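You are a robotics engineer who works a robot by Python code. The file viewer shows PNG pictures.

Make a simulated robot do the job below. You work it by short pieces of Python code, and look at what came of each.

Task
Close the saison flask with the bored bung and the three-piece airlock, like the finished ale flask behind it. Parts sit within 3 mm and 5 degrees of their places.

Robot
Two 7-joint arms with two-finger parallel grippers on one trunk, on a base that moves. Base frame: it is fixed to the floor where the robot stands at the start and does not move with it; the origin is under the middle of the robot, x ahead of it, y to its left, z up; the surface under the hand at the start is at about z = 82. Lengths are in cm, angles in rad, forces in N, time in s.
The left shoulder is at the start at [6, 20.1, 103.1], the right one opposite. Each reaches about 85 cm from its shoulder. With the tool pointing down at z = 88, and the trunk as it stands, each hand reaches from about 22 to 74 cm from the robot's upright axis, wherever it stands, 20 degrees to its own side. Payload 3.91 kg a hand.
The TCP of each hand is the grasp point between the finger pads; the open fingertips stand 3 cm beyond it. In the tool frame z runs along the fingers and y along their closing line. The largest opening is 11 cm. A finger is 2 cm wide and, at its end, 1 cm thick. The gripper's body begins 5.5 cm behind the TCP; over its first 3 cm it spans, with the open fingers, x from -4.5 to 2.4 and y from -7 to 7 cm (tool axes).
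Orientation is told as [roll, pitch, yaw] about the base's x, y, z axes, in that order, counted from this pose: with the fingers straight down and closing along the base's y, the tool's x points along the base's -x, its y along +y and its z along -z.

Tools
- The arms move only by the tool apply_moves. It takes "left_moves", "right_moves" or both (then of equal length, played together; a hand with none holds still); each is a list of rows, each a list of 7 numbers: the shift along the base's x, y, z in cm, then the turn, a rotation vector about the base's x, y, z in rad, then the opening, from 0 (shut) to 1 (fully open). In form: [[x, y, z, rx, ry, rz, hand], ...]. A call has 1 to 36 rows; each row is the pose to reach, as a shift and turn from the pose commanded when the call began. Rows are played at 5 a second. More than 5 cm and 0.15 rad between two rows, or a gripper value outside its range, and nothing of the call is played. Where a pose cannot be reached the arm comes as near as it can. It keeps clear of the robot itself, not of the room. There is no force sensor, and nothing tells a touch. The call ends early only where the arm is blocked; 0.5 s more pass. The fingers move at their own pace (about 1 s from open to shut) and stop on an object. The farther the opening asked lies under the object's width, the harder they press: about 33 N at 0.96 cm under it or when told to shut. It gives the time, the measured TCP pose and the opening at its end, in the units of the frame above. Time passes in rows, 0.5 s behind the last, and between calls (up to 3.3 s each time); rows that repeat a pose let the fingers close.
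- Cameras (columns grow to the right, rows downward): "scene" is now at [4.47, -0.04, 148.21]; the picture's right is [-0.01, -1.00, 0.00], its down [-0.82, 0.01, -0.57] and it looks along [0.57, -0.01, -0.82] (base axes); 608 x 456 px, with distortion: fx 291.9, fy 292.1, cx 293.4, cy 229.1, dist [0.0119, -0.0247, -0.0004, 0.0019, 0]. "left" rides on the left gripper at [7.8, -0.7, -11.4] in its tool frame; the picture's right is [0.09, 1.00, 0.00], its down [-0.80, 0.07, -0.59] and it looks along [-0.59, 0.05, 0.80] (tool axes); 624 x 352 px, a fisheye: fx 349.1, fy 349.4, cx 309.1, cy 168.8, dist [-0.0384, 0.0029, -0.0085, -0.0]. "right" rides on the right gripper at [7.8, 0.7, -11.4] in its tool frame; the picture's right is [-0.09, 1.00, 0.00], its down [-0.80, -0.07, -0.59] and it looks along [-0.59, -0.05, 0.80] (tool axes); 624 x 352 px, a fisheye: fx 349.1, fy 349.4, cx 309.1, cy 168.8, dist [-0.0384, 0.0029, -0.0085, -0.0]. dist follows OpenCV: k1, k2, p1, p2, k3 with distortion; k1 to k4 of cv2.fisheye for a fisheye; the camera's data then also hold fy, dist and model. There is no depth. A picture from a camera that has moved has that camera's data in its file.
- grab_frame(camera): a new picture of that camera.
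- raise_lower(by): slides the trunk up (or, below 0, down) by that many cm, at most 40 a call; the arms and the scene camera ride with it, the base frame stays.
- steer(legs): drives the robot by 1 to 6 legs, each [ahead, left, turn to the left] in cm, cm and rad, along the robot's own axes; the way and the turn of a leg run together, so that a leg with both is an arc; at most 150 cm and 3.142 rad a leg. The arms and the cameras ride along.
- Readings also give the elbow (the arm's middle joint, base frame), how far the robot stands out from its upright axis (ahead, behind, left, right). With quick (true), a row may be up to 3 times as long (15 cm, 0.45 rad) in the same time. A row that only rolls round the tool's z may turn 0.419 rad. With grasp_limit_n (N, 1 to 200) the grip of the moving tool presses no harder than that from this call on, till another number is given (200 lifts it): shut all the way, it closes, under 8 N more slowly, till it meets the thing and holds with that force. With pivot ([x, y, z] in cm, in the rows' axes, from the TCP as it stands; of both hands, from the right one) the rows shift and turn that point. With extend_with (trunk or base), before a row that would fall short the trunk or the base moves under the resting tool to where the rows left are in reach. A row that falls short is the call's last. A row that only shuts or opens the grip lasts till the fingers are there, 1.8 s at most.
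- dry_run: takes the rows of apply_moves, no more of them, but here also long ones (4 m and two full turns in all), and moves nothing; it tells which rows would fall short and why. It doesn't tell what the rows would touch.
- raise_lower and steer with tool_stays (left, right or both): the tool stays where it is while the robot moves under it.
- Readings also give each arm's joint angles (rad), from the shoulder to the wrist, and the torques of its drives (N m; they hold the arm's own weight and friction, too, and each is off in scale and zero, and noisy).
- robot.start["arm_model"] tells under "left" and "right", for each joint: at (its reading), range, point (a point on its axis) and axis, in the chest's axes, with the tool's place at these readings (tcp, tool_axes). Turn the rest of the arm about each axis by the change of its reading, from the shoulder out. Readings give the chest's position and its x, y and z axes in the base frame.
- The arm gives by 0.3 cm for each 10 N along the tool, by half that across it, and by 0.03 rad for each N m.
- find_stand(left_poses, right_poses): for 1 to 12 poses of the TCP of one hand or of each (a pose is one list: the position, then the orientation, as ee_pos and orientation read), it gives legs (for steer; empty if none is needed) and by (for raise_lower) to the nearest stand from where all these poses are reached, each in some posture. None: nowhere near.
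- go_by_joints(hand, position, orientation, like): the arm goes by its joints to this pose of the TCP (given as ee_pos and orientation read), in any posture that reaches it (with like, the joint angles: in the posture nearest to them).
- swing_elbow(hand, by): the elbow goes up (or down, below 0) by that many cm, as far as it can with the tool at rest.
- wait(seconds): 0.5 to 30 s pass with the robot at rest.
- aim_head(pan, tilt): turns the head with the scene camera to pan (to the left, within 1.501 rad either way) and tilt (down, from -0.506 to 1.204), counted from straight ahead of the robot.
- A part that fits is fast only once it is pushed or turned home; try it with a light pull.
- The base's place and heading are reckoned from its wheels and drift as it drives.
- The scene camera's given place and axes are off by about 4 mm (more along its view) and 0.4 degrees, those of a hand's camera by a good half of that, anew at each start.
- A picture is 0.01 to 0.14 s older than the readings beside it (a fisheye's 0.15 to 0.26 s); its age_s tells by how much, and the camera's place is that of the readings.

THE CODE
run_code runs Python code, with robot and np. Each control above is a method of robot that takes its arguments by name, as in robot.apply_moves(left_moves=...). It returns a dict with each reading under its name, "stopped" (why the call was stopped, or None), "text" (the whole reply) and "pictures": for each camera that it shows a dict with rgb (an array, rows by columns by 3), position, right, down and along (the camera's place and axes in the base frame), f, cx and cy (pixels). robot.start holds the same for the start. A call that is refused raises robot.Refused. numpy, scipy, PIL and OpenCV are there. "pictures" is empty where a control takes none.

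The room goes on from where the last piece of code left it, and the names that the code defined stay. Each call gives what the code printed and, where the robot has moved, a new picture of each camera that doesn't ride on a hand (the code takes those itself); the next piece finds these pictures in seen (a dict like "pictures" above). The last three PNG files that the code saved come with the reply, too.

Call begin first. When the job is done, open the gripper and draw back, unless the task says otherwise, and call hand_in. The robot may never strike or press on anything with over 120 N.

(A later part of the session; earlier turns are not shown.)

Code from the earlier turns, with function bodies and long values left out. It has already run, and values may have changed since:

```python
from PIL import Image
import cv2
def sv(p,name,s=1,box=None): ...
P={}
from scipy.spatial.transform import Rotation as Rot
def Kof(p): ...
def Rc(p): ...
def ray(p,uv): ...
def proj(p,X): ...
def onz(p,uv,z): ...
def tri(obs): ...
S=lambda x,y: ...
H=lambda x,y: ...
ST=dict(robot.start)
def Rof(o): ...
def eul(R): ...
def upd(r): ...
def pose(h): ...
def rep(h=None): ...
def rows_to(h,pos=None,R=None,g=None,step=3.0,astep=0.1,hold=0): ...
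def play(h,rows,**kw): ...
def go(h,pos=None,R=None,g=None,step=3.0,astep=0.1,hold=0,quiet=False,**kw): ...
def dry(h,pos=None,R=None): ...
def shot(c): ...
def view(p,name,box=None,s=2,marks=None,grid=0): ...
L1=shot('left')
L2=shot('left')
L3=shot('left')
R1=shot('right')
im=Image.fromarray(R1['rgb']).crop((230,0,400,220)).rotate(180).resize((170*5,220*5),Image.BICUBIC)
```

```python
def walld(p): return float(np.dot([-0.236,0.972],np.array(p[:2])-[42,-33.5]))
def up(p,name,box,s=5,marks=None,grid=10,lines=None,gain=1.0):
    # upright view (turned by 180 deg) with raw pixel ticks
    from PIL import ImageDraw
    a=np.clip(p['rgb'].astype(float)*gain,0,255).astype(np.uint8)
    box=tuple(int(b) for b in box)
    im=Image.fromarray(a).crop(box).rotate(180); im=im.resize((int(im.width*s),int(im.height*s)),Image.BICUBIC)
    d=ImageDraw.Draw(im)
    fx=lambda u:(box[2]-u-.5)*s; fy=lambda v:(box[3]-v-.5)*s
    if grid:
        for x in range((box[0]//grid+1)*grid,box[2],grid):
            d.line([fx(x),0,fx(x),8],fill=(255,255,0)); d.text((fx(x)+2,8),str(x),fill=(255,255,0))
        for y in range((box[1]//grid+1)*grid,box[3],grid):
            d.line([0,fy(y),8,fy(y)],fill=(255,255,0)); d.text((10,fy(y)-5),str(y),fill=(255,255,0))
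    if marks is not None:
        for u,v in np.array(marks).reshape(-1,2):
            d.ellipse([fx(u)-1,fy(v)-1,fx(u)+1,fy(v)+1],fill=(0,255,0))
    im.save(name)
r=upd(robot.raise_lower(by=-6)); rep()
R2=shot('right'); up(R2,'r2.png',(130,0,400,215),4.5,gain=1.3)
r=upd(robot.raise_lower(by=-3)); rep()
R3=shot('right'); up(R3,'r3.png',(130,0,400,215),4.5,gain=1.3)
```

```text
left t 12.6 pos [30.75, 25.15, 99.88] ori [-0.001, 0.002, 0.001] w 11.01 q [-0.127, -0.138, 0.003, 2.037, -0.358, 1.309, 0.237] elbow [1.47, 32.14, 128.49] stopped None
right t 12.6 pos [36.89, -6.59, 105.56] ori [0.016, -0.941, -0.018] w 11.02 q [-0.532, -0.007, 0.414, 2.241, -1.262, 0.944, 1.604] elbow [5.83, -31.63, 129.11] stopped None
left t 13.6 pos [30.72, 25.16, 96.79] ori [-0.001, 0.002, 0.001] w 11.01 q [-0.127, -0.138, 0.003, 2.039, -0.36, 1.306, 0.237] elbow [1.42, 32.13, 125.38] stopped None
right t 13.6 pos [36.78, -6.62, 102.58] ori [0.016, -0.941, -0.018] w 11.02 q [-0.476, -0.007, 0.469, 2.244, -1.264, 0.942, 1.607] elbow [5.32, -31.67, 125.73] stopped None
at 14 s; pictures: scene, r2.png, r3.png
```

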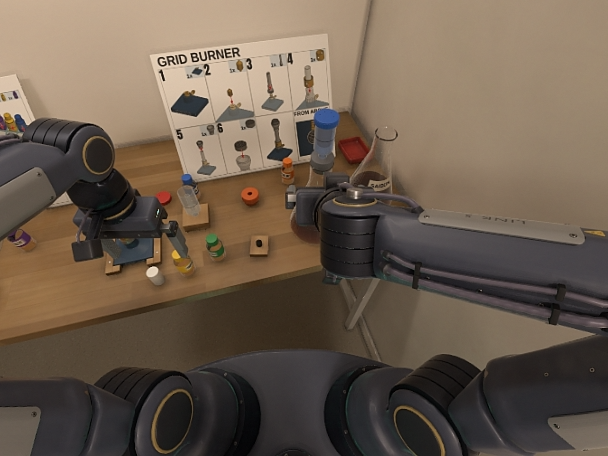

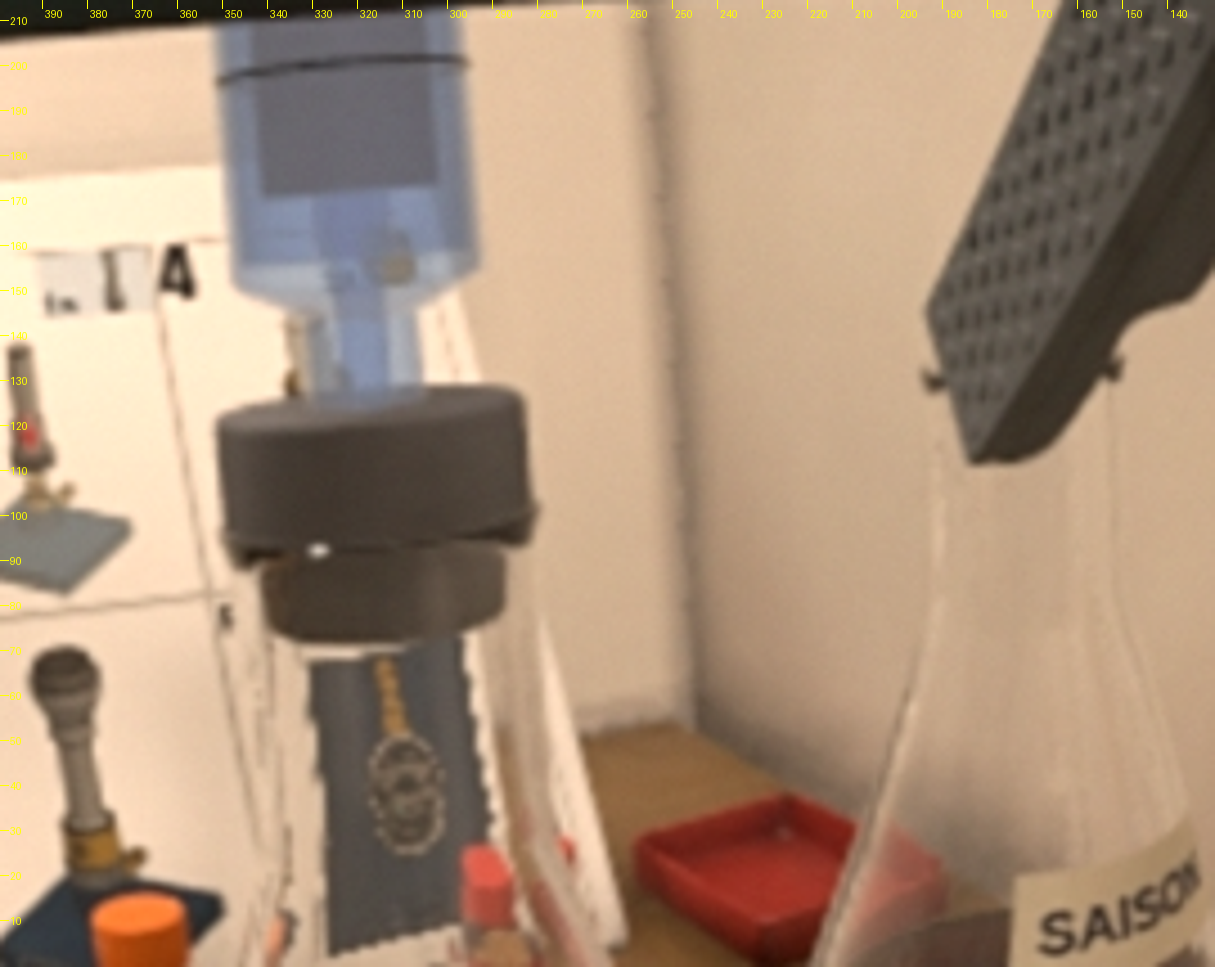

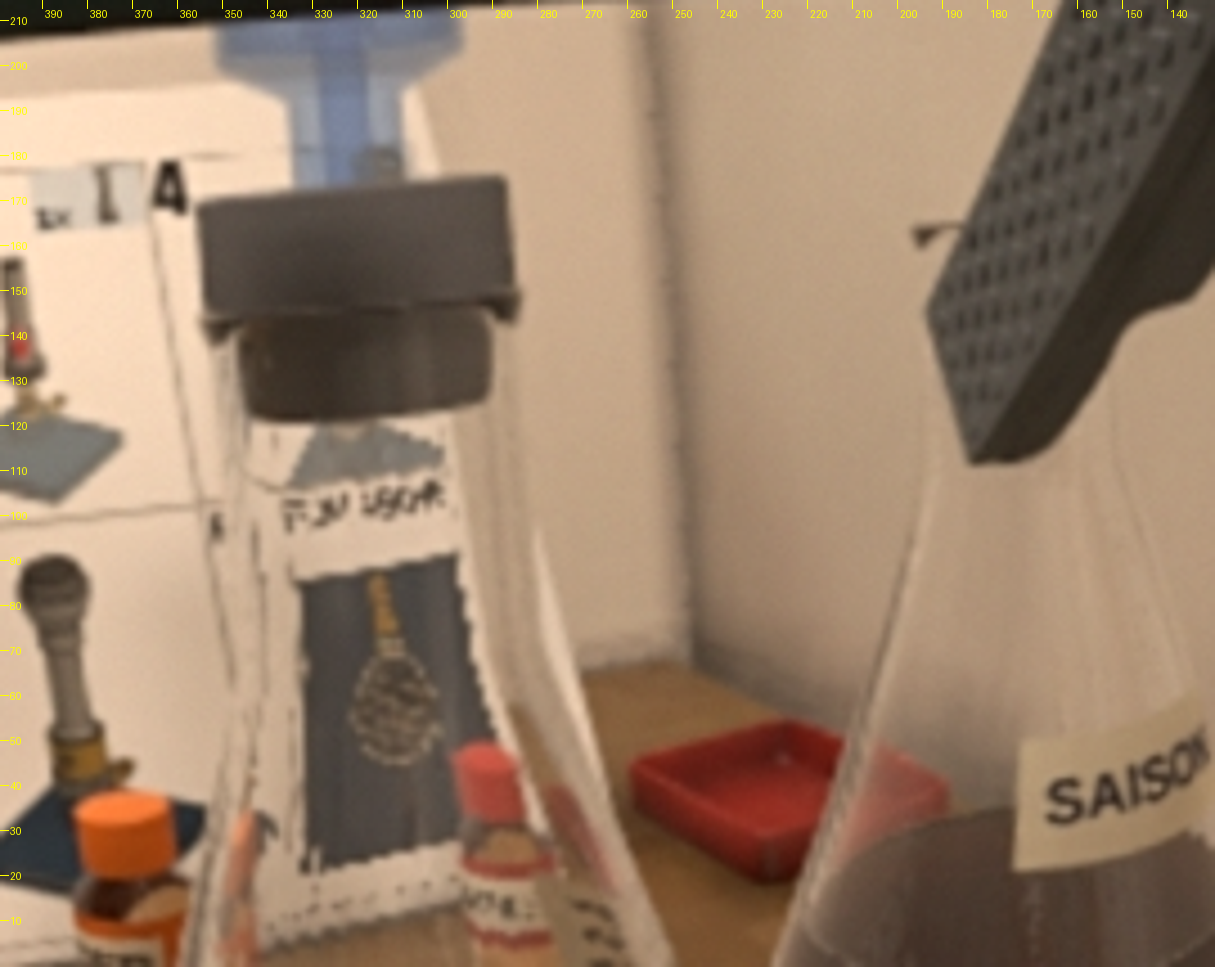

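```python
def U(box,s): return lambda x,y:(box[2]-x/s-.5,box[3]-y/s-.5)
u1=U((230,0,400,220),5); u2=U((130,0,400,215),4.5)
A,e=tri([(R1,u1(387,286)),(P['right'],H(776,377))]); print('ale lid top',A,e)
def rz(p,uv,ax):
    # closest approach of the ray to the vertical axis ax: signed radius and height
    o,d=ray(p,uv); t=np.dot(np.array(ax[:2])-o[:2],d[:2])/np.dot(d[:2],d[:2]); X=o+t*d
    h=d[:2]/np.linalg.norm(d[:2]); v=X[:2]-ax[:2]
    return round(float(h[0]*v[1]-h[1]*v[0]),2),round(float(X[2]),2)
for n,p,a,b in [('lid top',R1,u1(224,298),u1(550,273)),('lid bot',R1,u1(229,380),u1(556,356)),('cup',R1,u1(256,390),u1(534,372)),('float top',R1,u1(300,400),u1(492,388)),('float bot',R1,u1(323,712),u1(515,700)),('line',R1,u1(274,592),u1(547,570)),
   ('float bot',R2,u2(263,197),u2(438,186)),('line',R2,u2(217,82),u2(469,63)),('cup bot',R2,u2(233,288),u2(482,268)),('cone bot',R2,u2(305,315),u2(417,305)),('collar bot',R2,u2(312,408),u2(424,398)),('bung top',R2,u2(217,422),u2(522,396)),
   ('bung top',R3,u2(198,202),u2(506,176)),('head bot',R3,u2(204,316),u2(516,290)),('plug',R3,u2(240,370),u2(493,350)),('plug bot',R3,u2(247,416),u2(490,398))]:
    print(n,rz(p,a,A),rz(p,b,A))
B,e=tri([(R1,H(348,146)),(P['right'],H(492,395)),(R2,u2(1022,372))]); print('saison rim',B,e)
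print(rz(R2,u2(922,372),B),rz(R2,u2(1122,362),B),rz(R1,H(303,150),B),rz(R1,H(393,146),B),rz(R3,u2(912,231),B))
print(R1['position'],R2['position'],R3['position'])
```

```text
ale lid top [ 45.059  -6.083 111.746] [0.01, 0.01]
lid top (2.07, 111.76) (-2.05, 111.75)
lid bot (2.09, 110.74) (-2.04, 110.7)
cup (1.76, 110.58) (-1.75, 110.52)
float top (1.22, 110.41) (-1.2, 110.36)
float bot (1.3, 106.35) (-1.18, 106.3)
line (1.77, 108.0) (-1.72, 107.99)
float bot (1.05, 106.48) (-1.42, 106.44)
line (1.57, 108.14) (-1.99, 108.13)
cup bot (1.58, 105.24) (-1.94, 105.24)
cone bot (0.6, 104.78) (-0.99, 104.79)
collar bot (0.61, 103.46) (-0.98, 103.47)
bung top (1.97, 103.38) (-2.36, 103.4)
bung top (1.96, 103.4) (-2.39, 103.42)
head bot (2.0, 101.81) (-2.4, 101.82)
plug (1.56, 101.01) (-2.01, 101.01)
plug bot (1.52, 100.35) (-1.92, 100.33)
saison rim [ 53.496 -20.069 101.685] [0.2, 0.04, 0.23]
(1.96, 101.82) (-2.44, 101.75) (-2.09, 101.82) (2.47, 101.86) (1.99, 101.78)
[ 23.08  -5.63 111.98] [ 22.95  -5.73 106.13] [ 22.96  -5.76 103.04]
at 14 s; pictures: none, as the robot has not moved
```

```python
r=upd(robot.raise_lower(by=19.5)); rep()
print(ST['trunk travel left (down, up)'])
r=upd(robot.steer(legs=[[1,2.5,0]])); print(ST['robot x, y, heading'],ST['stopped'])
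r=upd(robot.steer(legs=[[0,0,-0.42]])); print(r['text'])
print(walld(ST['right_elbow']),walld(ST['right_ee_pos']))
```

```text
left t 16.5 pos [30.79, 25.0, 116.26] ori [-0.001, 0.002, 0.001] w 11.01 q [-0.15, -0.136, -0.014, 2.032, -0.36, 1.314, 0.241] elbow [1.53, 32.45, 144.82] stopped None
right t 16.5 pos [36.93, -6.55, 122.07] ori [0.014, -0.939, -0.016] w 11.02 q [-0.567, -0.009, 0.379, 2.236, -1.255, 0.946, 1.595] elbow [5.68, -32.13, 145.07] stopped None
[-58.0, 1.0]
[0.99, 2.36, 0.002] None
t: 19.3
left_ee_pos: [39.47, 12.44, 116.22]
left_orientation: [-0.001, 0.002, -0.432]
left_gripper_width: 11.01
left_joint angles: [-0.152, -0.136, -0.012, 2.032, -0.361, 1.316, 0.243]
left_joint torques: [-1.23, -3.61, 1.61, -5.92, 0.03, -0.01, -0.01]
left_elbow: [15.79, 31.42, 144.83]
right_ee_pos: [31.83, -18.81, 122.1]
right_orientation: [0.013, -0.938, -0.443]
right_gripper_width: 11.02
right_joint angles: [-0.567, -0.009, 0.379, 2.234, -1.251, 0.946, 1.59]
right_joint torques: [-1.71, -2.32, 0.49, -6.24, -0.63, 0.11, 0.09]
right_elbow: [-6.99, -28.53, 145.19]
trunk travel left (down, up): [-57.9, 1.1]
robot x, y, heading: [1.12, 2.52, -0.431]
stands out: [39.9, 28.7, 39.0, 39.4]
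chest position: [1.18, 2.51, 113.54]
chest axes: [[0.9087, -0.4174, -0.0007], [0.4174, 0.9087, -0.0001], [0.0007, -0.0002, 1.0]]
head pan, tilt: [-0.012, 0.958]
16.39248 16.678800000000003
at 19 s; pictures: scene
```

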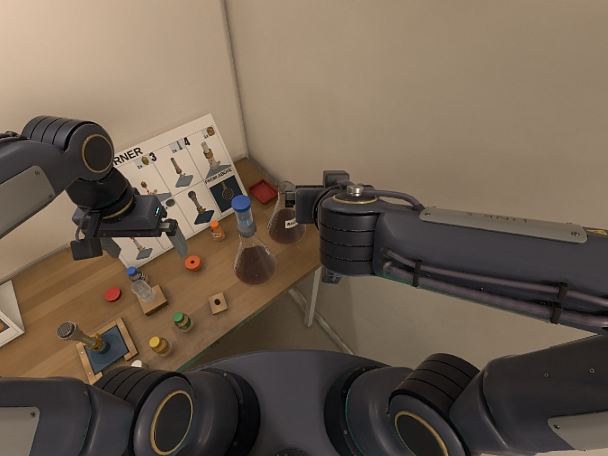

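```python
def dry(h,pos=None,R=None):
    r=robot.dry_run(**{h+'_moves':rows_to(h,pos,R,None,4,0.12)}); print(pos,R,r['text']); return r
dry('left',[53.5,-20.1,120],[0,0,-1.33])
dry('left',[53.5,-20.1,124],[0,0,-1.33])
dry('left',[53.5,-20.1,105],[0,0,-1.33])
dry('left',[52.7,10.2,87],[0,0,0])
dry('left',[47,22.6,93],[0,0,0])
dry('left',[31.5,28,88],[0,0,0])
dry('left',[53.4,32.3,85],[0,0,0])
dry('right',[42,-19,109],[0,-0.94,-0.1])
dry('right',[43,-19,114],[0,-0.94,-0.1])
r=upd(robot.aim_head(pan=0.42,tilt=0.96))
```

```text
[53.5, -20.1, 120] [0, 0, -1.33] every row is in reach
[53.5, -20.1, 124] [0, 0, -1.33] every row is in reach
[53.5, -20.1, 105] [0, 0, -1.33] every row is in reach
[52.7, 10.2, 87] [0, 0, 0] every row is in reach
[47, 22.6, 93] [0, 0, 0] every row is in reach
[31.5, 28, 88] [0, 0, 0] every row is in reach
[53.4, 32.3, 85] [0, 0, 0] every row is in reach
[42, -19, 109] [0, -0.94, -0.1] every row is in reach
[43, -19, 114] [0, -0.94, -0.1] every row is in reach
at 21 s; pictures: scene
```

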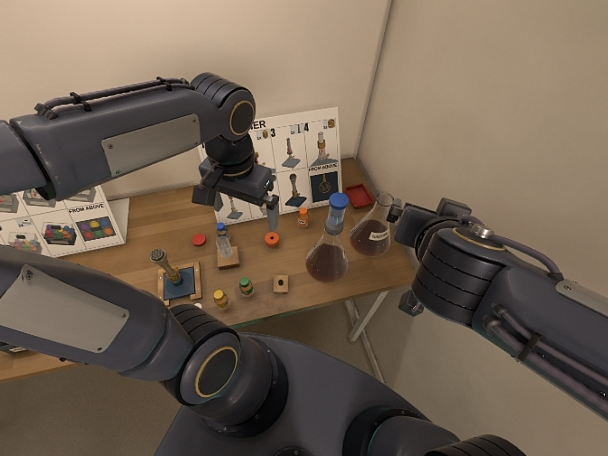

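```python
r=go('right',[35,-19,116],[0,-1.0,-0.2],step=2); print(walld(ST['right_elbow']))
if walld(ST['right_elbow'])>13:
    r=go('right',[38,-19.3,110],[0,-1.05,0],step=2); print(walld(ST['right_elbow']))
if walld(ST['right_elbow'])>12.5:
    r=go('right',[41.5,-19.5,106],[0,-1.05,0],step=2); print(walld(ST['right_elbow']))
R4=shot('right'); up(R4,'r.png',(0,0,624,352),2,grid=50)
print(R4['position'])
```

```text
right t 21.9 pos [34.98, -18.91, 115.95] ori [0.001, -0.997, -0.201] w 11.02 q [-0.457, 0.103, 0.278, 2.379, -1.798, 0.623, 1.887] elbow [-3.23, -28.73, 145.6] stopped None
15.31072
right t 23.3 pos [37.9, -19.36, 110.11] ori [0.001, -1.054, -0.004] w 11.02 q [-0.211, 0.325, 0.278, 2.424, -2.655, 0.595, 2.417] elbow [3.94, -30.47, 144.35] stopped None
11.927320000000002
[ 24.11 -18.53 108.94]
at 23 s; pictures: scene, r.png
```

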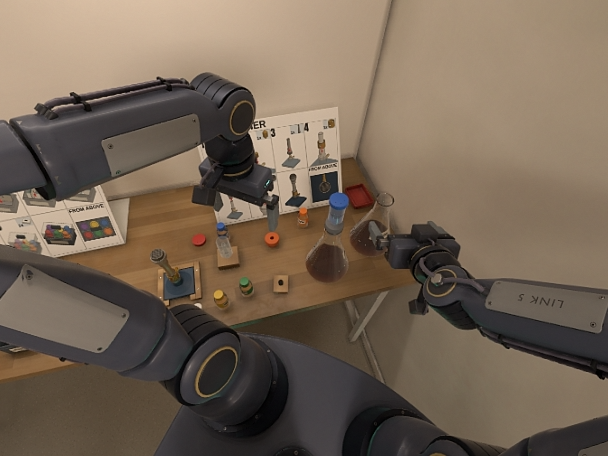

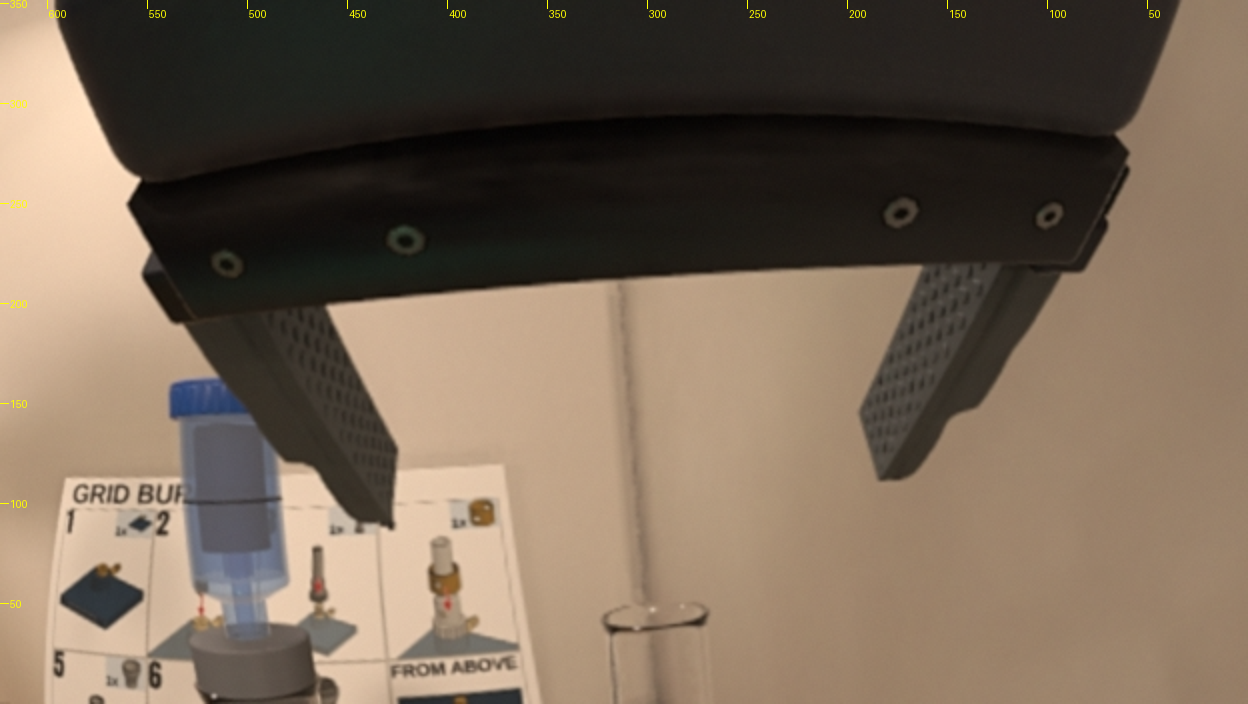

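```python
r=go('right',[38,-18.5,110],[0,-1.03,-0.15],step=2); print(walld(ST['right_elbow']))
r=upd(robot.swing_elbow(hand='right',by=1.0)); rep('right'); print(walld(ST['right_elbow']))
r=go('right',[40,-18.5,108],[0,-1.03,-0.15],step=2); print(walld(ST['right_elbow']))
if walld(ST['right_elbow'])>11.5:
    r=go('right',[41.5,-18.7,106],[0,-1.03,-0.15],step=2); print(walld(ST['right_elbow']))
R4=shot('right'); up(R4,'r.png',(0,0,624,352),2,grid=50)
print(R4['position'],ST['trunk travel left (down, up)'])
```

```text
right t 24.1 pos [37.99, -18.41, 109.93] ori [-0.003, -1.026, -0.147] w 11.02 q [-0.368, 0.375, 0.258, 2.396, -2.325, 0.728, 2.311] elbow [6.08, -29.35, 144.72] stopped None
12.510919999999999
right t 24.8 pos [37.99, -18.39, 109.98] ori [-0.003, -1.028, -0.145] w 11.02 q [-0.531, 0.365, 0.077, 2.396, -2.363, 0.681, 2.382] elbow [5.18, -27.42, 145.32] stopped None
14.599279999999998
right t 25.7 pos [40.1, -18.63, 107.91] ori [-0.003, -1.027, -0.147] w 11.02 q [-0.48, 0.473, 0.086, 2.347, -2.457, 0.719, 2.445] elbow [8.53, -27.44, 144.29] stopped None
13.789239999999998
right t 26.6 pos [41.63, -18.61, 105.97] ori [0.0, -1.035, -0.146] w 11.02 q [-0.464, 0.567, 0.07, 2.316, -2.548, 0.768, 2.52] elbow [12.06, -26.95, 143.06] stopped None
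13.43244
[ 27.99 -15.93 104.98] [-57.9, 1.1]
at 27 s; pictures: scene, r.png
```

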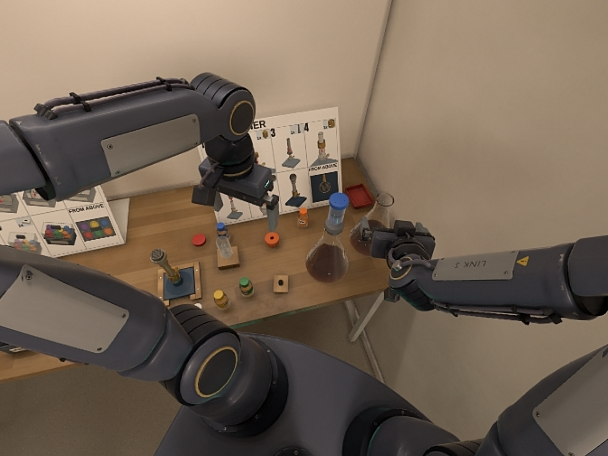

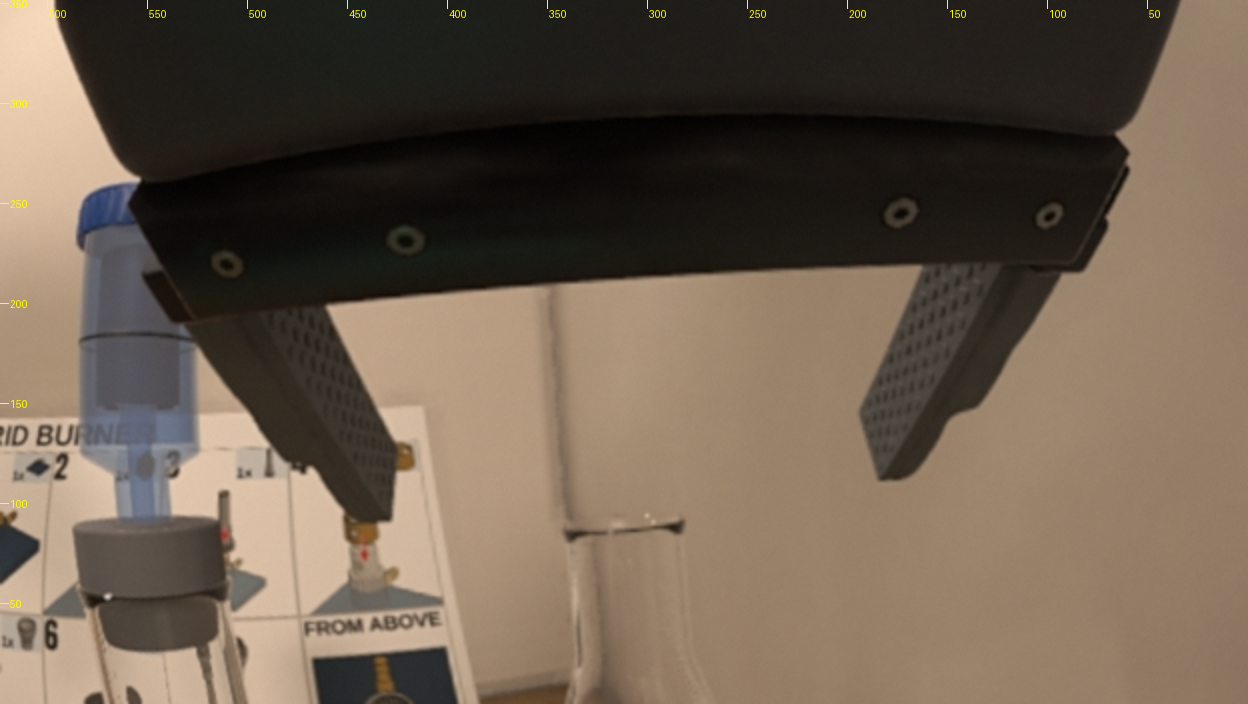

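```python
print(onz(P['scene'],(195,204),82.5),onz(P['scene'],(332,178),82.5),tri([(P['scene'],S(672,220)),(P['left'],H(243,293))]))
def snap(h='left'):
    p=shot(h); p['tcp'],p['Rt']=pose(h); return p
CB=[]
r=go('left',[50,10.5,108],[0,0,-0.3],g=0.75,quiet=True)
for pos,yaw in [([52.7,10.2,100],0),([52.7,10.2,92],0),([52.7,10.2,93],0.9),([52.7,10.2,101],0.9),([52.7,10.2,101],-1.3),([52.7,10.2,94],-1.3),([52.7,10.2,94],-0.6)]:
    r=go('left',pos,[0,0,yaw],hold=2)
    CB.append(snap())
def tile(ps,X,name,half=50,s=3,marks=None,cols=4):
    ims=[]
    for i,p in enumerate(ps):
        u=proj(p,X)[0]; box=(u[0]-half,u[1]-half,u[0]+half,u[1]+half)
        up(p,'tmp_.png',box,s,marks=None if marks is None else marks[i],grid=20); ims.append(Image.open('tmp_.png').copy())
    w=ims[0].width; rows=(len(ims)+cols-1)//cols
    T=Image.new('RGB',(w*min(cols,len(ims)),w*rows))
    for i,im in enumerate(ims): T.paste(im,((i%cols)*w,(i//cols)*w))
    import os; os.remove('tmp_.png'); T.save(name)
tile(CB,[52.7,10.2,85.5],'t.png',55,3)
```

```text
[59.929 28.098 82.5  ] [ 70.018 -12.935  82.5  ] (array([59.572,  0.933, 90.175]), [0.33, 0.33])
left t 29.4 pos [52.74, 10.25, 100.02] ori [-0.005, -0.006, 0.0] w 8.31 q [-0.007, 0.454, -0.192, 1.857, -0.365, 0.803, 0.517] elbow [32.51, 21.82, 142.18] stopped None
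left t 30.5 pos [52.62, 10.11, 91.81] ori [0.003, 0.0, -0.002] w 8.31 q [0.04, 0.653, -0.222, 1.874, -0.389, 0.586, 0.538] elbow [37.64, 18.8, 138.7] stopped None
left t 32.9 pos [52.81, 10.27, 93.13] ori [0.003, 0.002, 0.899] w 8.31 q [-0.138, 0.654, -0.45, 1.871, -0.131, 0.595, 1.22] elbow [36.13, 15.72, 140.03] stopped None
left t 34.0 pos [52.48, 10.14, 101.11] ori [0.0, -0.002, 0.899] w 8.31 q [-0.26, 0.471, -0.497, 1.85, -0.175, 0.81, 1.264] elbow [31.07, 18.08, 143.2] stopped None
left t 38.9 pos [52.81, 10.19, 101.03] ori [-0.001, 0.003, -1.298] w 8.31 q [0.122, 0.435, -0.016, 1.838, -0.45, 0.873, -0.71] elbow [32.66, 23.57, 141.64] stopped None
left t 40.0 pos [52.79, 10.2, 93.84] ori [-0.005, 0.002, -1.296] w 8.31 q [0.15, 0.59, -0.061, 1.871, -0.508, 0.677, -0.667] elbow [36.77, 21.83, 138.94] stopped None
left t 41.9 pos [52.47, 10.23, 94.16] ori [0.002, -0.002, -0.602] w 8.31 q [0.012, 0.59, -0.236, 1.885, -0.37, 0.634, -0.082] elbow [35.95, 19.39, 139.81] stopped None
at 42 s; pictures: scene, t.png
```

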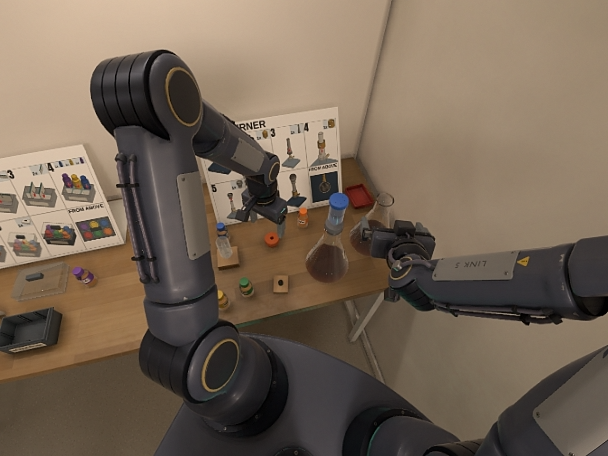

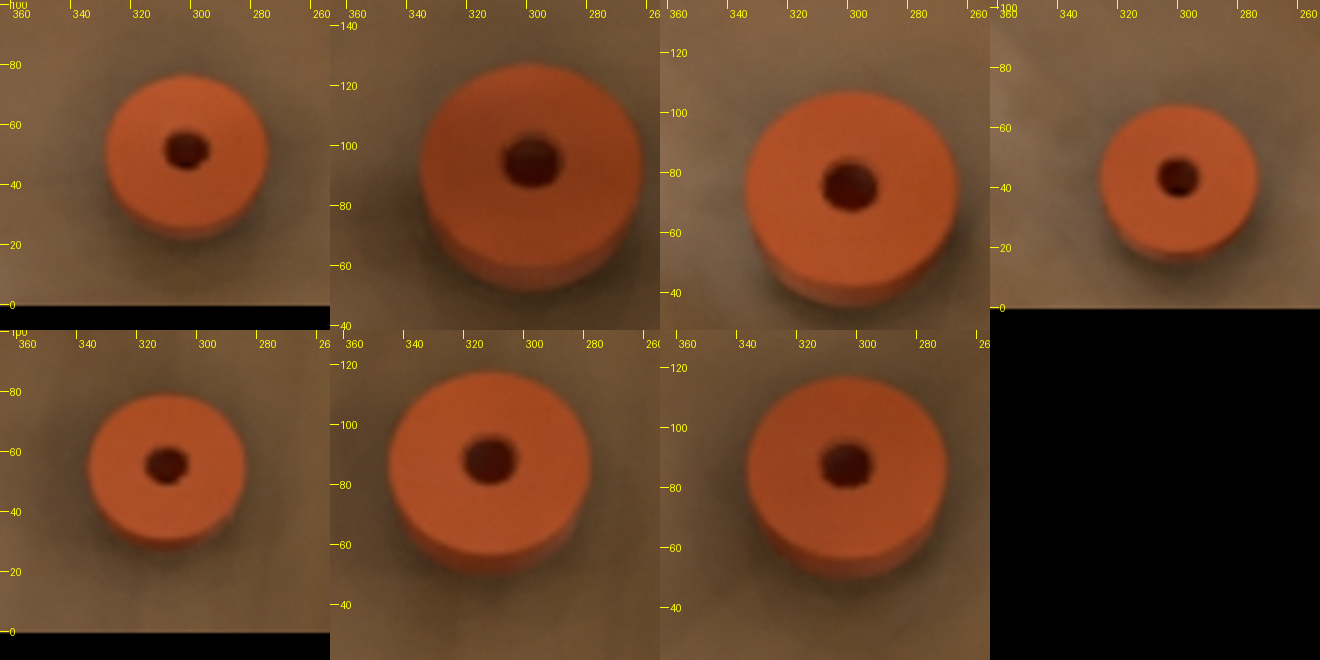

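```python
from scipy.optimize import least_squares
from scipy.ndimage import map_coordinates, gaussian_filter, gaussian_filter1d
def circ(c,r,n=60,a=None):
    a=np.linspace(0,2*np.pi,n,endpoint=False) if a is None else np.asarray(a)
    return np.c_[c[0]+r*np.cos(a),c[1]+r*np.sin(a),np.full(len(a),c[2])]
def chan(p,w): return gaussian_filter(p['rgb'].astype(float)@np.array(w,float),0.6)
def edges(p,c,r,w,sign,span=4,n=60,a=None,minG=1.0):
    I=chan(p,w); u=proj(p,circ(c,r,n,a)); u2_=proj(p,circ(c,r*1.02,n,a))
    aa=np.linspace(0,2*np.pi,n,endpoint=False) if a is None else np.asarray(a)
    tg=proj(p,circ(c,r,n,aa+0.01))-u; N=np.c_[tg[:,1],-tg[:,0]]; N/=np.linalg.norm(N,axis=1)[:,None]
    N*=np.sign(((u2_-u)*N).sum(1))[:,None]
    t=np.arange(-span,span+.01,.1); out=[]
    for q,nn in zip(u,N):
        pts=q+t[:,None]*nn
        if pts.min()<1 or pts[:,1].max()>350 or pts[:,0].max()>622: continue
        v=map_coordinates(I,[pts[:,1],pts[:,0]],order=3,prefilter=False); g=np.gradient(v,.1)*sign if sign else np.abs(np.gradient(v,.1))
        i=np.argmax(g)
        if 2<i<len(t)-3 and g[i]>minG: out.append(pts[i])
    return np.array(out).reshape(-1,2)
def rays(p,uv):
    uv=np.array(uv,float).reshape(-1,1,2)
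    n=cv2.fisheye.undistortPoints(uv,Kof(p),np.array(p['dist'],float)).reshape(-1,2)
    d=np.c_[n,np.ones(len(n))]@Rc(p).T; return d/np.linalg.norm(d,axis=1)[:,None]
def onzs(p,uv,z):
    d=rays(p,uv); return p['position']+d*((z-p['position'][2])/d[:,2])[:,None]
def corr(p,x):
    q=dict(p); Rt=p['Rt']; q['position']=p['position']+Rt@x[:3]
    M=Rot.from_rotvec(Rt@x[3:6]).as_matrix()
    for k in('right','down','along'): q[k]=M@p[k]
    return q
def fitc(p,E,z):
    X=onzs(p,E,z)[:,:2]; c0=X.mean(0)
    f=lambda x:np.linalg.norm(X-x[:2],axis=1)-x[2]
    s=least_squares(f,[*c0,np.linalg.norm(X-c0,axis=1).mean()],loss='soft_l1',f_scale=0.03); return s.x,float(np.std(s.fun))
EB=[]
for p in CB:
    I=chan(p,[1,0,0]); u=proj(p,[52.7,10.2,85.5])[0].astype(int)
    sub=I[max(0,u[1]-20):u[1]+20,u[0]-20:u[0]+20]; yy,xx=np.nonzero(sub<95)
    c=onz(p,(xx.mean()+u[0]-20,yy.mean()+max(0,u[1]-20)),85.4)
    E=edges(p,c,2.17,[1,-.5,0],-1,4); x,sd=fitc(p,E,85.4)
    E=edges(p,[x[0],x[1],85.4],x[2],[1,-.3,0],-1,2.5); x,sd=fitc(p,E,85.4)
    EB.append(E); print(c,x,round(sd,3),len(E))
def res(x):
    out=[]
    for p,E in zip(CB,EB):
        q=corr(p,x[4:]); X=onzs(q,E,x[2]); out+=list((np.linalg.norm(X[:,:2]-x[:2],axis=1)-x[3])/0.05/np.sqrt(len(E)/2))
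    return np.r_[out,x[4:7]/0.2,x[7:]/0.004]
s=least_squares(res,[52.7,10.2,85.4,2.17,0,0,0,0,0,0]); print(s.x)
for p,E in zip(CB,EB): print(fitc(corr(p,s.x[4:]),E,s.x[2]))
tile(CB,[52.7,10.2,85.5],'t.png',55,3,marks=EB)
```

```text
[52.485 10.109 85.4  ] [52.941  9.654  2.149] 0.068 29
[52.797  9.49  85.4  ] [52.815  9.471  2.076] 0.019 60
[52.87   9.452 85.4  ] [52.906  9.454  2.075] 0.01 60
[53.051  9.41  85.4  ] [53.068  9.414  2.093] 0.024 57
[52.444 10.84  85.4  ] [52.871  9.451  2.089] 0.016 60
[52.977  9.527 85.4  ] [53.002  9.502  2.073] 0.009 60
[52.831  9.821 85.4  ] [52.84   9.593  2.224] 0.076 48
[52.964  9.487 84.816  2.157  0.07  -0.047  0.018 -0.002  0.004 -0.   ]
(array([52.944,  9.663,  2.192]), 0.06917332143228525)
(array([52.92 ,  9.469,  2.137]), 0.01983183402033298)
(array([52.947,  9.505,  2.132]), 0.010801300795682945)
(array([53.05 ,  9.408,  2.134]), 0.023981968150894366)
(array([52.896,  9.456,  2.129]), 0.01651787235571124)
(array([53.042,  9.427,  2.127]), 0.010044812517773631)
(array([52.912,  9.555,  2.282]), 0.0768752690835763)
at 42 s; pictures: t.png
```

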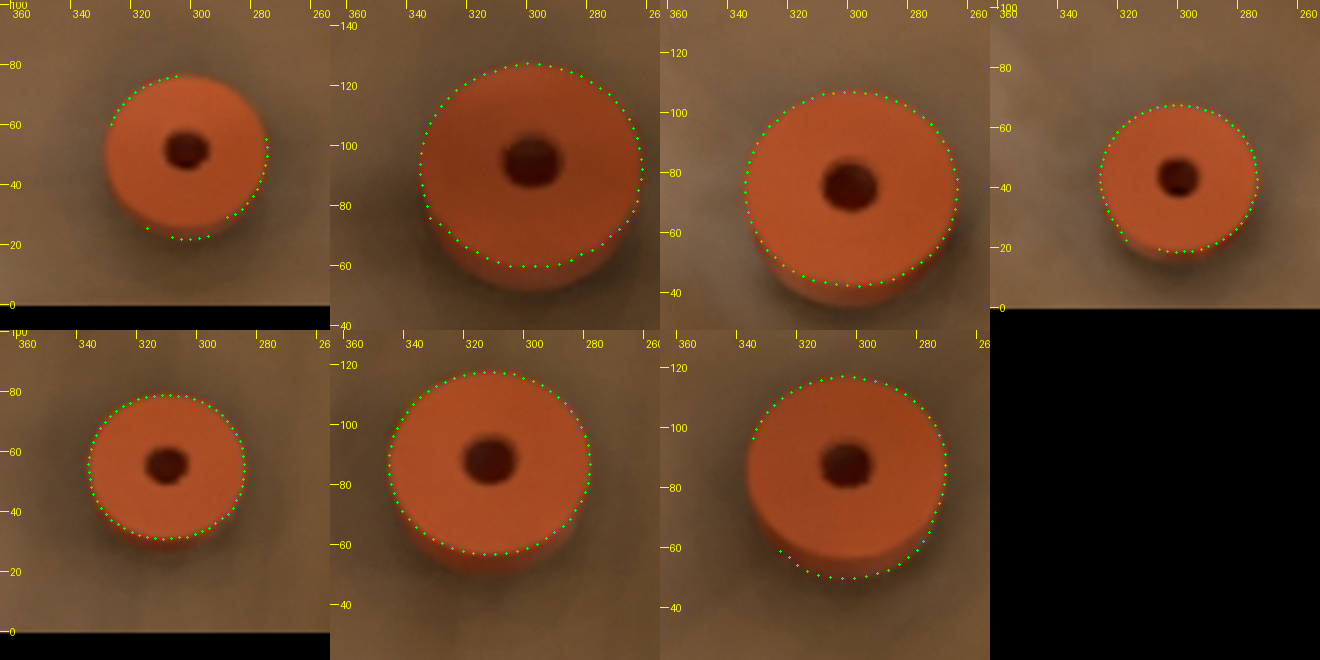

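```python
r=go('left',[50,10,102],[0,0,0],g=1.0,quiet=True)
CC=[]
for pos,o in [([44,11,101],[0,0,0]),([44,15,99],[0,-0.3,-0.1]),([46,20,103],[0,0,0]),([53,22,103],[0,0,0]),([53,27,103],[0,0,0.8]),([53,31.5,93],[0,0,0.0]),([53,31.5,104],[0,0,-0.9])]:
    if pos[2]<95: 
        go('left',[pos[0],pos[1],103],o,g=0.6,quiet=True); pos=[pos[0],pos[1],98]
    r=go('left',pos,o,hold=2)
    CC.append(snap())
T=Image.new('RGB',(1248,352*4))
for i,p in enumerate(CC): T.paste(Image.fromarray(p['rgb']).rotate(180),((i%2)*624,(i//2)*352))
T.save('t.png')
```

```text
left t 44.9 pos [44.11, 11.25, 100.97] ori [0.002, -0.003, -0.005] w 10.98 q [-0.281, 0.278, -0.414, 2.152, -0.367, 0.721, 0.585] elbow [26.61, 22.67, 144.71] stopped None
left t 46.2 pos [43.85, 14.87, 99.05] ori [-0.004, -0.294, -0.094] w 10.98 q [-0.384, 0.197, -0.646, 2.398, -0.887, 0.3, 0.874] elbow [24.16, 24.01, 145.54] stopped None
left t 47.7 pos [45.99, 20.03, 102.93] ori [-0.002, 0.0, -0.003] w 10.98 q [-0.11, 0.154, -0.506, 2.091, -0.346, 0.812, 0.265] elbow [23.93, 26.38, 145.16] stopped None
left t 49.3 pos [52.99, 21.91, 103.18] ori [-0.001, 0.0, -0.003] w 10.98 q [0.009, 0.314, -0.492, 1.838, -0.215, 0.874, 0.084] elbow [29.11, 23.78, 143.9] stopped None
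left t 51.6 pos [53.06, 26.9, 102.9] ori [0.003, 0.003, 0.802] w 10.98 q [0.003, 0.325, -0.667, 1.805, -0.11, 0.878, 0.674] elbow [29.45, 23.64, 143.41] stopped None
left t 54.8 pos [52.79, 31.7, 97.98] ori [0.001, -0.003, 0.001] w 6.59 q [0.311, 0.394, -0.497, 1.81, -0.099, 0.737, -0.255] elbow [31.96, 26.1, 141.59] stopped None
left t 57.2 pos [53.15, 31.28, 103.99] ori [-0.002, -0.004, -0.898] w 6.59 q [0.382, 0.255, -0.323, 1.751, -0.229, 0.934, -1.037] elbow [27.92, 27.72, 143.11] stopped None
at 57 s; pictures: scene, t.png
```

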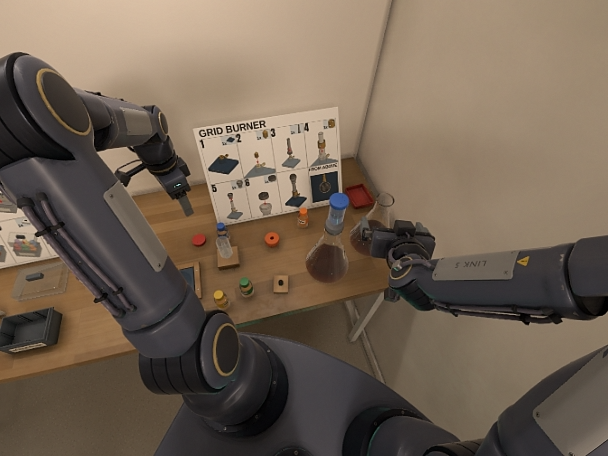

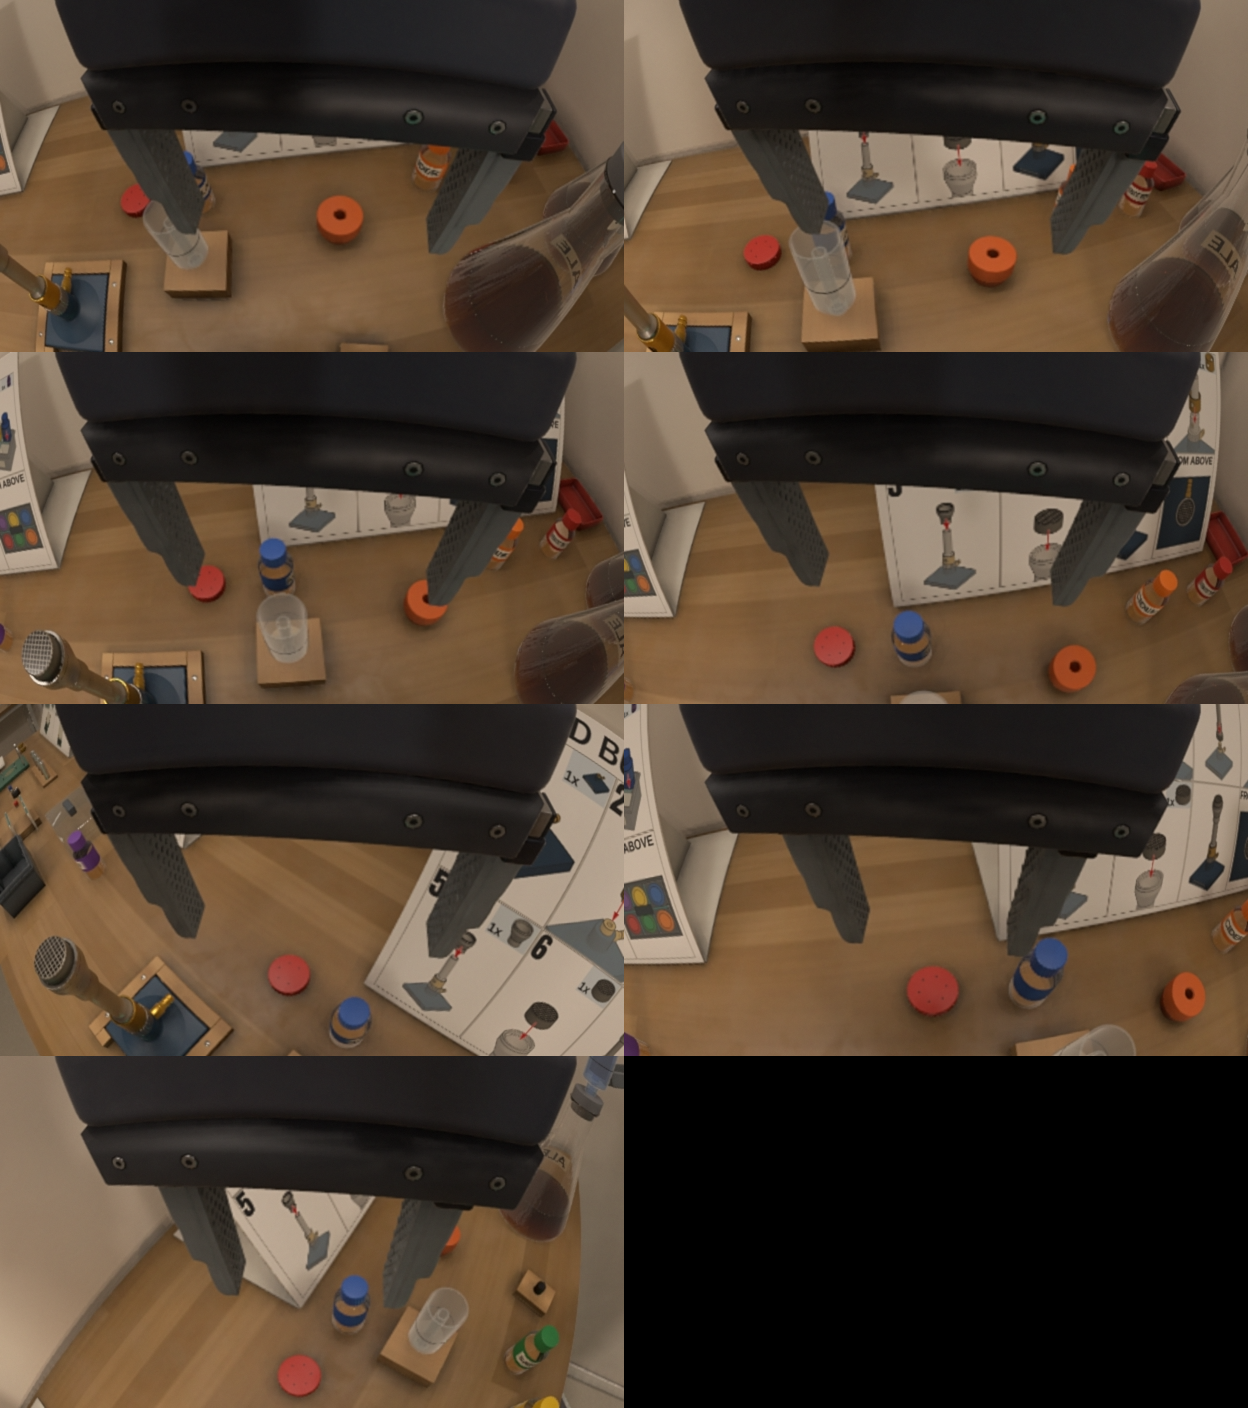

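```python
def getE(p,c,r,w,sign,spans=(4,2),a=None):
    c=list(c)
    for sp in spans:
        E=edges(p,c,r,w,sign,sp,a=a); x,sd=fitc(p,E,c[2]); c[:2]=x[:2]
    return E,x,sd
OBS=[]
for p in CB+[CC[0],CC[1],CC[3],CC[5]]:
    E,x,sd=getE(p,[52.95,9.47,85.0],2.12,[1,-.3,0],-1,(3,2)); print('bung',x,round(sd,3),len(E)); OBS.append((0,p,E))
UP=lambda x,y:(623-x%624,351-y%352)
c0,e=tri([(CC[1],UP(762,250)),(CC[3],UP(834,646)),(CC[4],UP(289,973)),(CC[5],UP(933,990)),(CC[6],UP(299,1375))]); print(c0,e)
for p in [CC[1],CC[3],CC[4],CC[5],CC[6]]:
    E,x,sd=getE(p,c0,2.0,[1,-.5,0],-1,(3,2)); print('lid',x,round(sd,3),len(E)); OBS.append((1,p,E))
def res(x):
    out=[]
    for k,p,E in OBS:
        c=x[6+4*k:10+4*k]
        q=corr(p,x[:6]); X=onzs(q,E,c[2]); out+=list((np.linalg.norm(X[:,:2]-c[:2],axis=1)-c[3])/0.05/np.sqrt(len(E)/2))
    return np.r_[out,x[:3]/0.2,x[3:6]/0.004]
s=least_squares(res,[0]*6+[52.9,9.5,85,2.12,*c0,2.0]); print(s.x, np.sqrt(np.diag(np.linalg.inv(s.jac.T@s.jac))))
CL=s.x[:6].copy()
for k,p,E in OBS: print(k,fitc(corr(p,CL),E,s.x[8+4*k]))
tile([o[1] for o in OBS if o[0]==1],c0,'t.png',35,5,marks=[o[2] for o in OBS if o[0]==1],cols=3)
```

```text
bung [53.215  9.569  2.12 ] 0.017 60
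bung [52.995  9.476  2.123] 0.02 60
bung [52.999  9.576  2.118] 0.01 60
bung [53.141  9.503  2.124] 0.013 57
bung [52.915  9.331  2.119] 0.016 60
bung [53.063  9.343  2.115] 0.009 60
bung [53.131  9.349  2.114] 0.015 60
bung [53.096  9.445  2.115] 0.009 60
bung [53.2    9.43   2.122] 0.015 60
bung [53.029  9.581  2.117] 0.015 60
bung [53.125  9.457  2.128] 0.016 60
[54.048 31.944 83.211] [0.14, 0.07, 0.15, 0.12, 0.12]
lid [54.21  32.028  1.999] 0.012 60
lid [54.057 32.063  1.981] 0.012 60
lid [54.034 32.135  1.986] 0.012 60
lid [54.117 32.126  2.001] 0.015 60
lid [54.109 31.803  1.998] 0.012 60
[ 0.11  -0.082 -0.169 -0.002  0.002 -0.001 52.968  9.451 85.094  2.124
 53.928 32.013 83.402  1.991] [0.065 0.06  0.118 0.002 0.002 0.002 0.024 0.024 0.115 0.012 0.037 0.035
 0.125 0.017]
0 (array([53.072,  9.548,  2.124]), 0.01734409918271998)
0 (array([52.876,  9.438,  2.129]), 0.01976255111878239)
0 (array([52.95 ,  9.456,  2.124]), 0.010325569290154383)
0 (array([53.066,  9.376,  2.128]), 0.012834433460076839)
0 (array([52.859,  9.464,  2.123]), 0.016388327152719914)
0 (array([53.   ,  9.454,  2.121]), 0.009721110745057236)
0 (array([53.01 ,  9.393,  2.119]), 0.01490250156378436)
0 (array([52.958,  9.431,  2.117]), 0.009086888292988184)
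0 (array([52.997,  9.436,  2.119]), 0.014498329497394848)
0 (array([52.881,  9.551,  2.119]), 0.01541961988881427)
0 (array([52.99 ,  9.417,  2.126]), 0.014915229821599284)
1 (array([53.927, 31.99 ,  1.993]), 0.011686424616407112)
1 (array([53.874, 32.046,  1.981]), 0.012027348959576847)
1 (array([53.914, 31.99 ,  1.983]), 0.011401251649414728)
1 (array([53.942, 32.102,  1.998]), 0.014637032113929414)
1 (array([53.986, 31.938,  1.996]), 0.01137367293690516)
at 57 s; pictures: t.png
```

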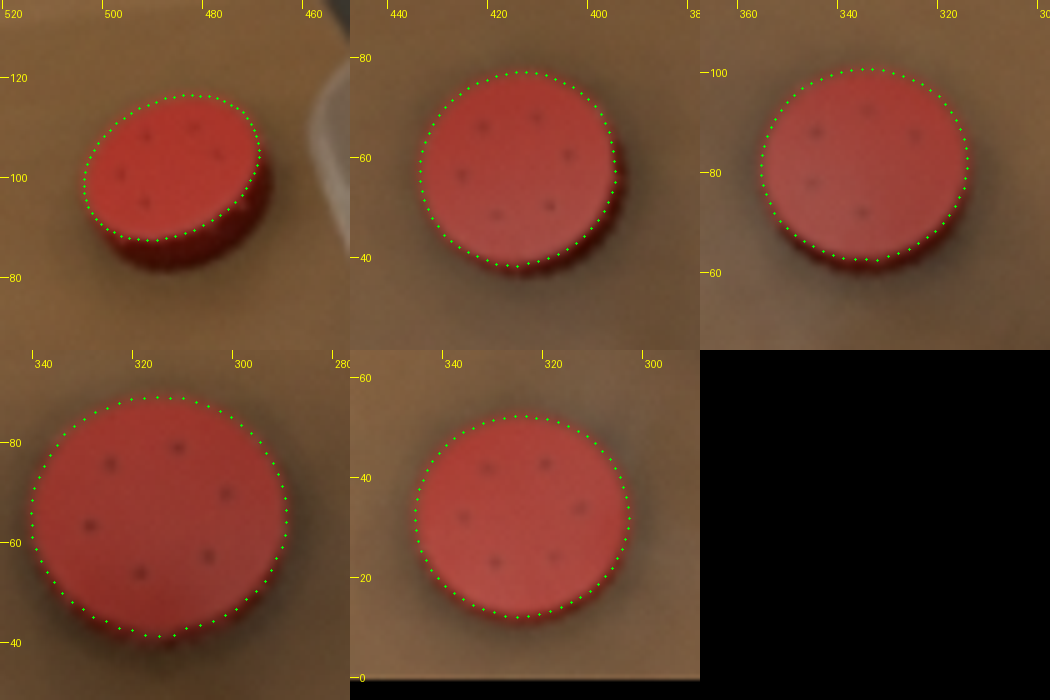

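```python
def snap(h='left'):
    p=shot(h); p['tcp'],p['Rt']=pose(h)
    return corr(p,CL) if h=='left' else p
r=go('left',[52,22,121],[0,0,-1.0],g=0.6,quiet=True)
r=go('left',[52.5,-5,121],[0,0,-1.33])
r=go('left',[53,-15,120],[0,0,-1.33],step=2)
M=[snap()]
r=go('left',[53.5,-20.3,118],[0,0,-1.33],step=2,hold=2)
M.append(snap())
RR=snap('right')
T=Image.new('RGB',(1248,352*2))
for i,p in enumerate(M+[RR]): T.paste(Image.fromarray(p['rgb']).rotate(180),((i%2)*624,(i//2)*352))
T.save('t.png'); print(ST['trunk travel left (down, up)'])
```

```text
left t 62.1 pos [52.22, -5.08, 121.03] ori [-0.001, 0.005, -1.333] w 6.59 q [-0.271, 0.475, 0.094, 1.278, -0.374, 1.527, -0.503] elbow [31.2, 18.14, 143.11] stopped None
left t 63.8 pos [53.12, -14.87, 119.83] ori [-0.001, 0.007, -1.33] w 6.59 q [-0.387, 0.737, 0.105, 0.983, -0.384, 1.593, -0.405] elbow [34.58, 9.68, 139.77] stopped None
left t 65.0 pos [53.39, -20.44, 118.13] ori [-0.004, -0.001, -1.332] w 6.59 q [-0.438, 0.904, 0.106, 0.787, -0.384, 1.627, -0.379] elbow [35.28, 5.24, 137.04] stopped None
[-57.9, 1.1]
at 65 s; pictures: scene, t.png
```

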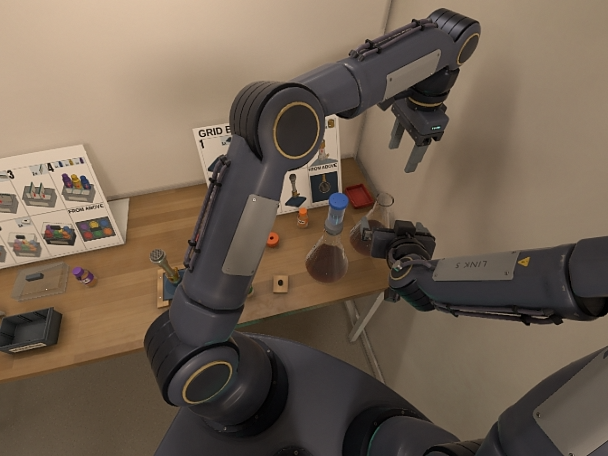

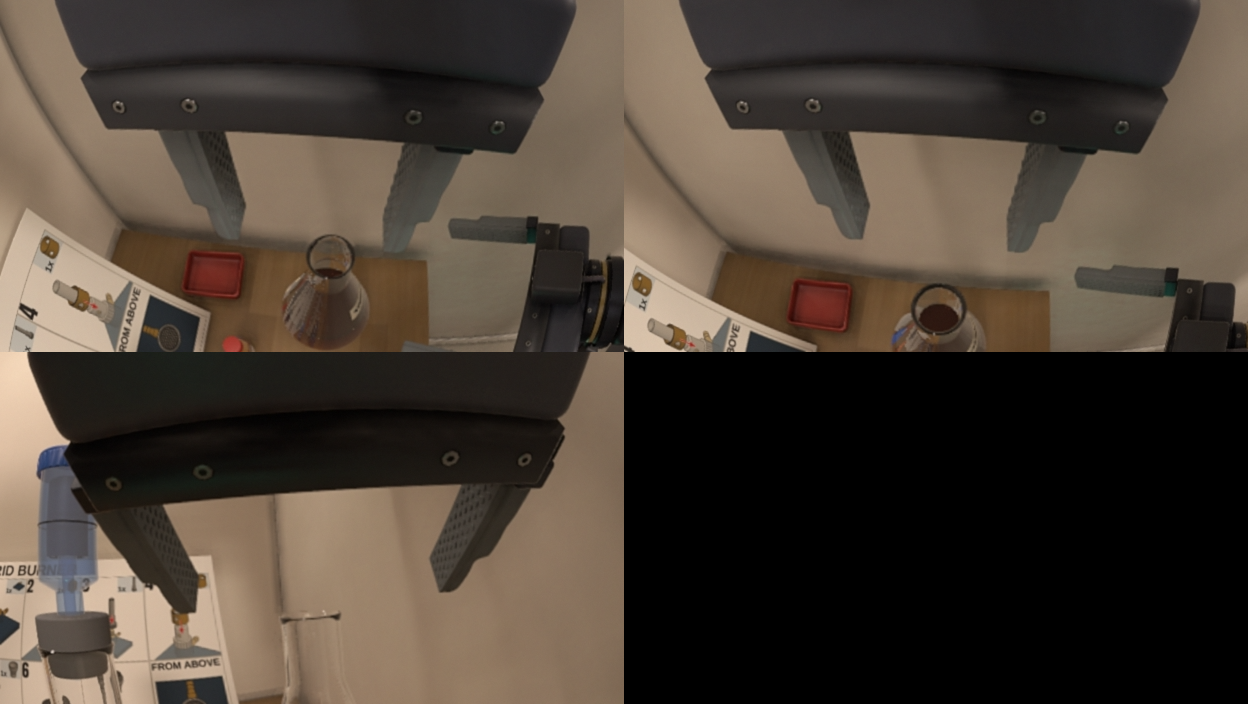

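```python
r=go('left',[53.5,-20.3,112],[0,0,-1.33],step=1.5,hold=2); M.append(snap())
r=go('left',[53.5,-20.3,107.5],[0,0,-1.33],step=1.5,hold=2); M.append(snap())
RR=snap('right')
tile(M,[53.5,-20.3,101.8],'t.png',55,5,cols=2)
up(RR,'r.png',(220,20,420,215),5)
```

```text
left t 66.5 pos [53.53, -20.2, 112.0] ori [0.006, -0.002, -1.332] w 6.59 q [-0.401, 0.908, 0.096, 0.969, -0.394, 1.436, -0.349] elbow [35.88, 5.58, 136.69] stopped None
left t 67.9 pos [53.45, -20.37, 107.48] ori [0.003, -0.001, -1.324] w 6.59 q [-0.38, 0.944, 0.084, 1.047, -0.401, 1.323, -0.325] elbow [36.74, 5.21, 135.51] stopped None
at 68 s; pictures: scene, t.png, r.png
```

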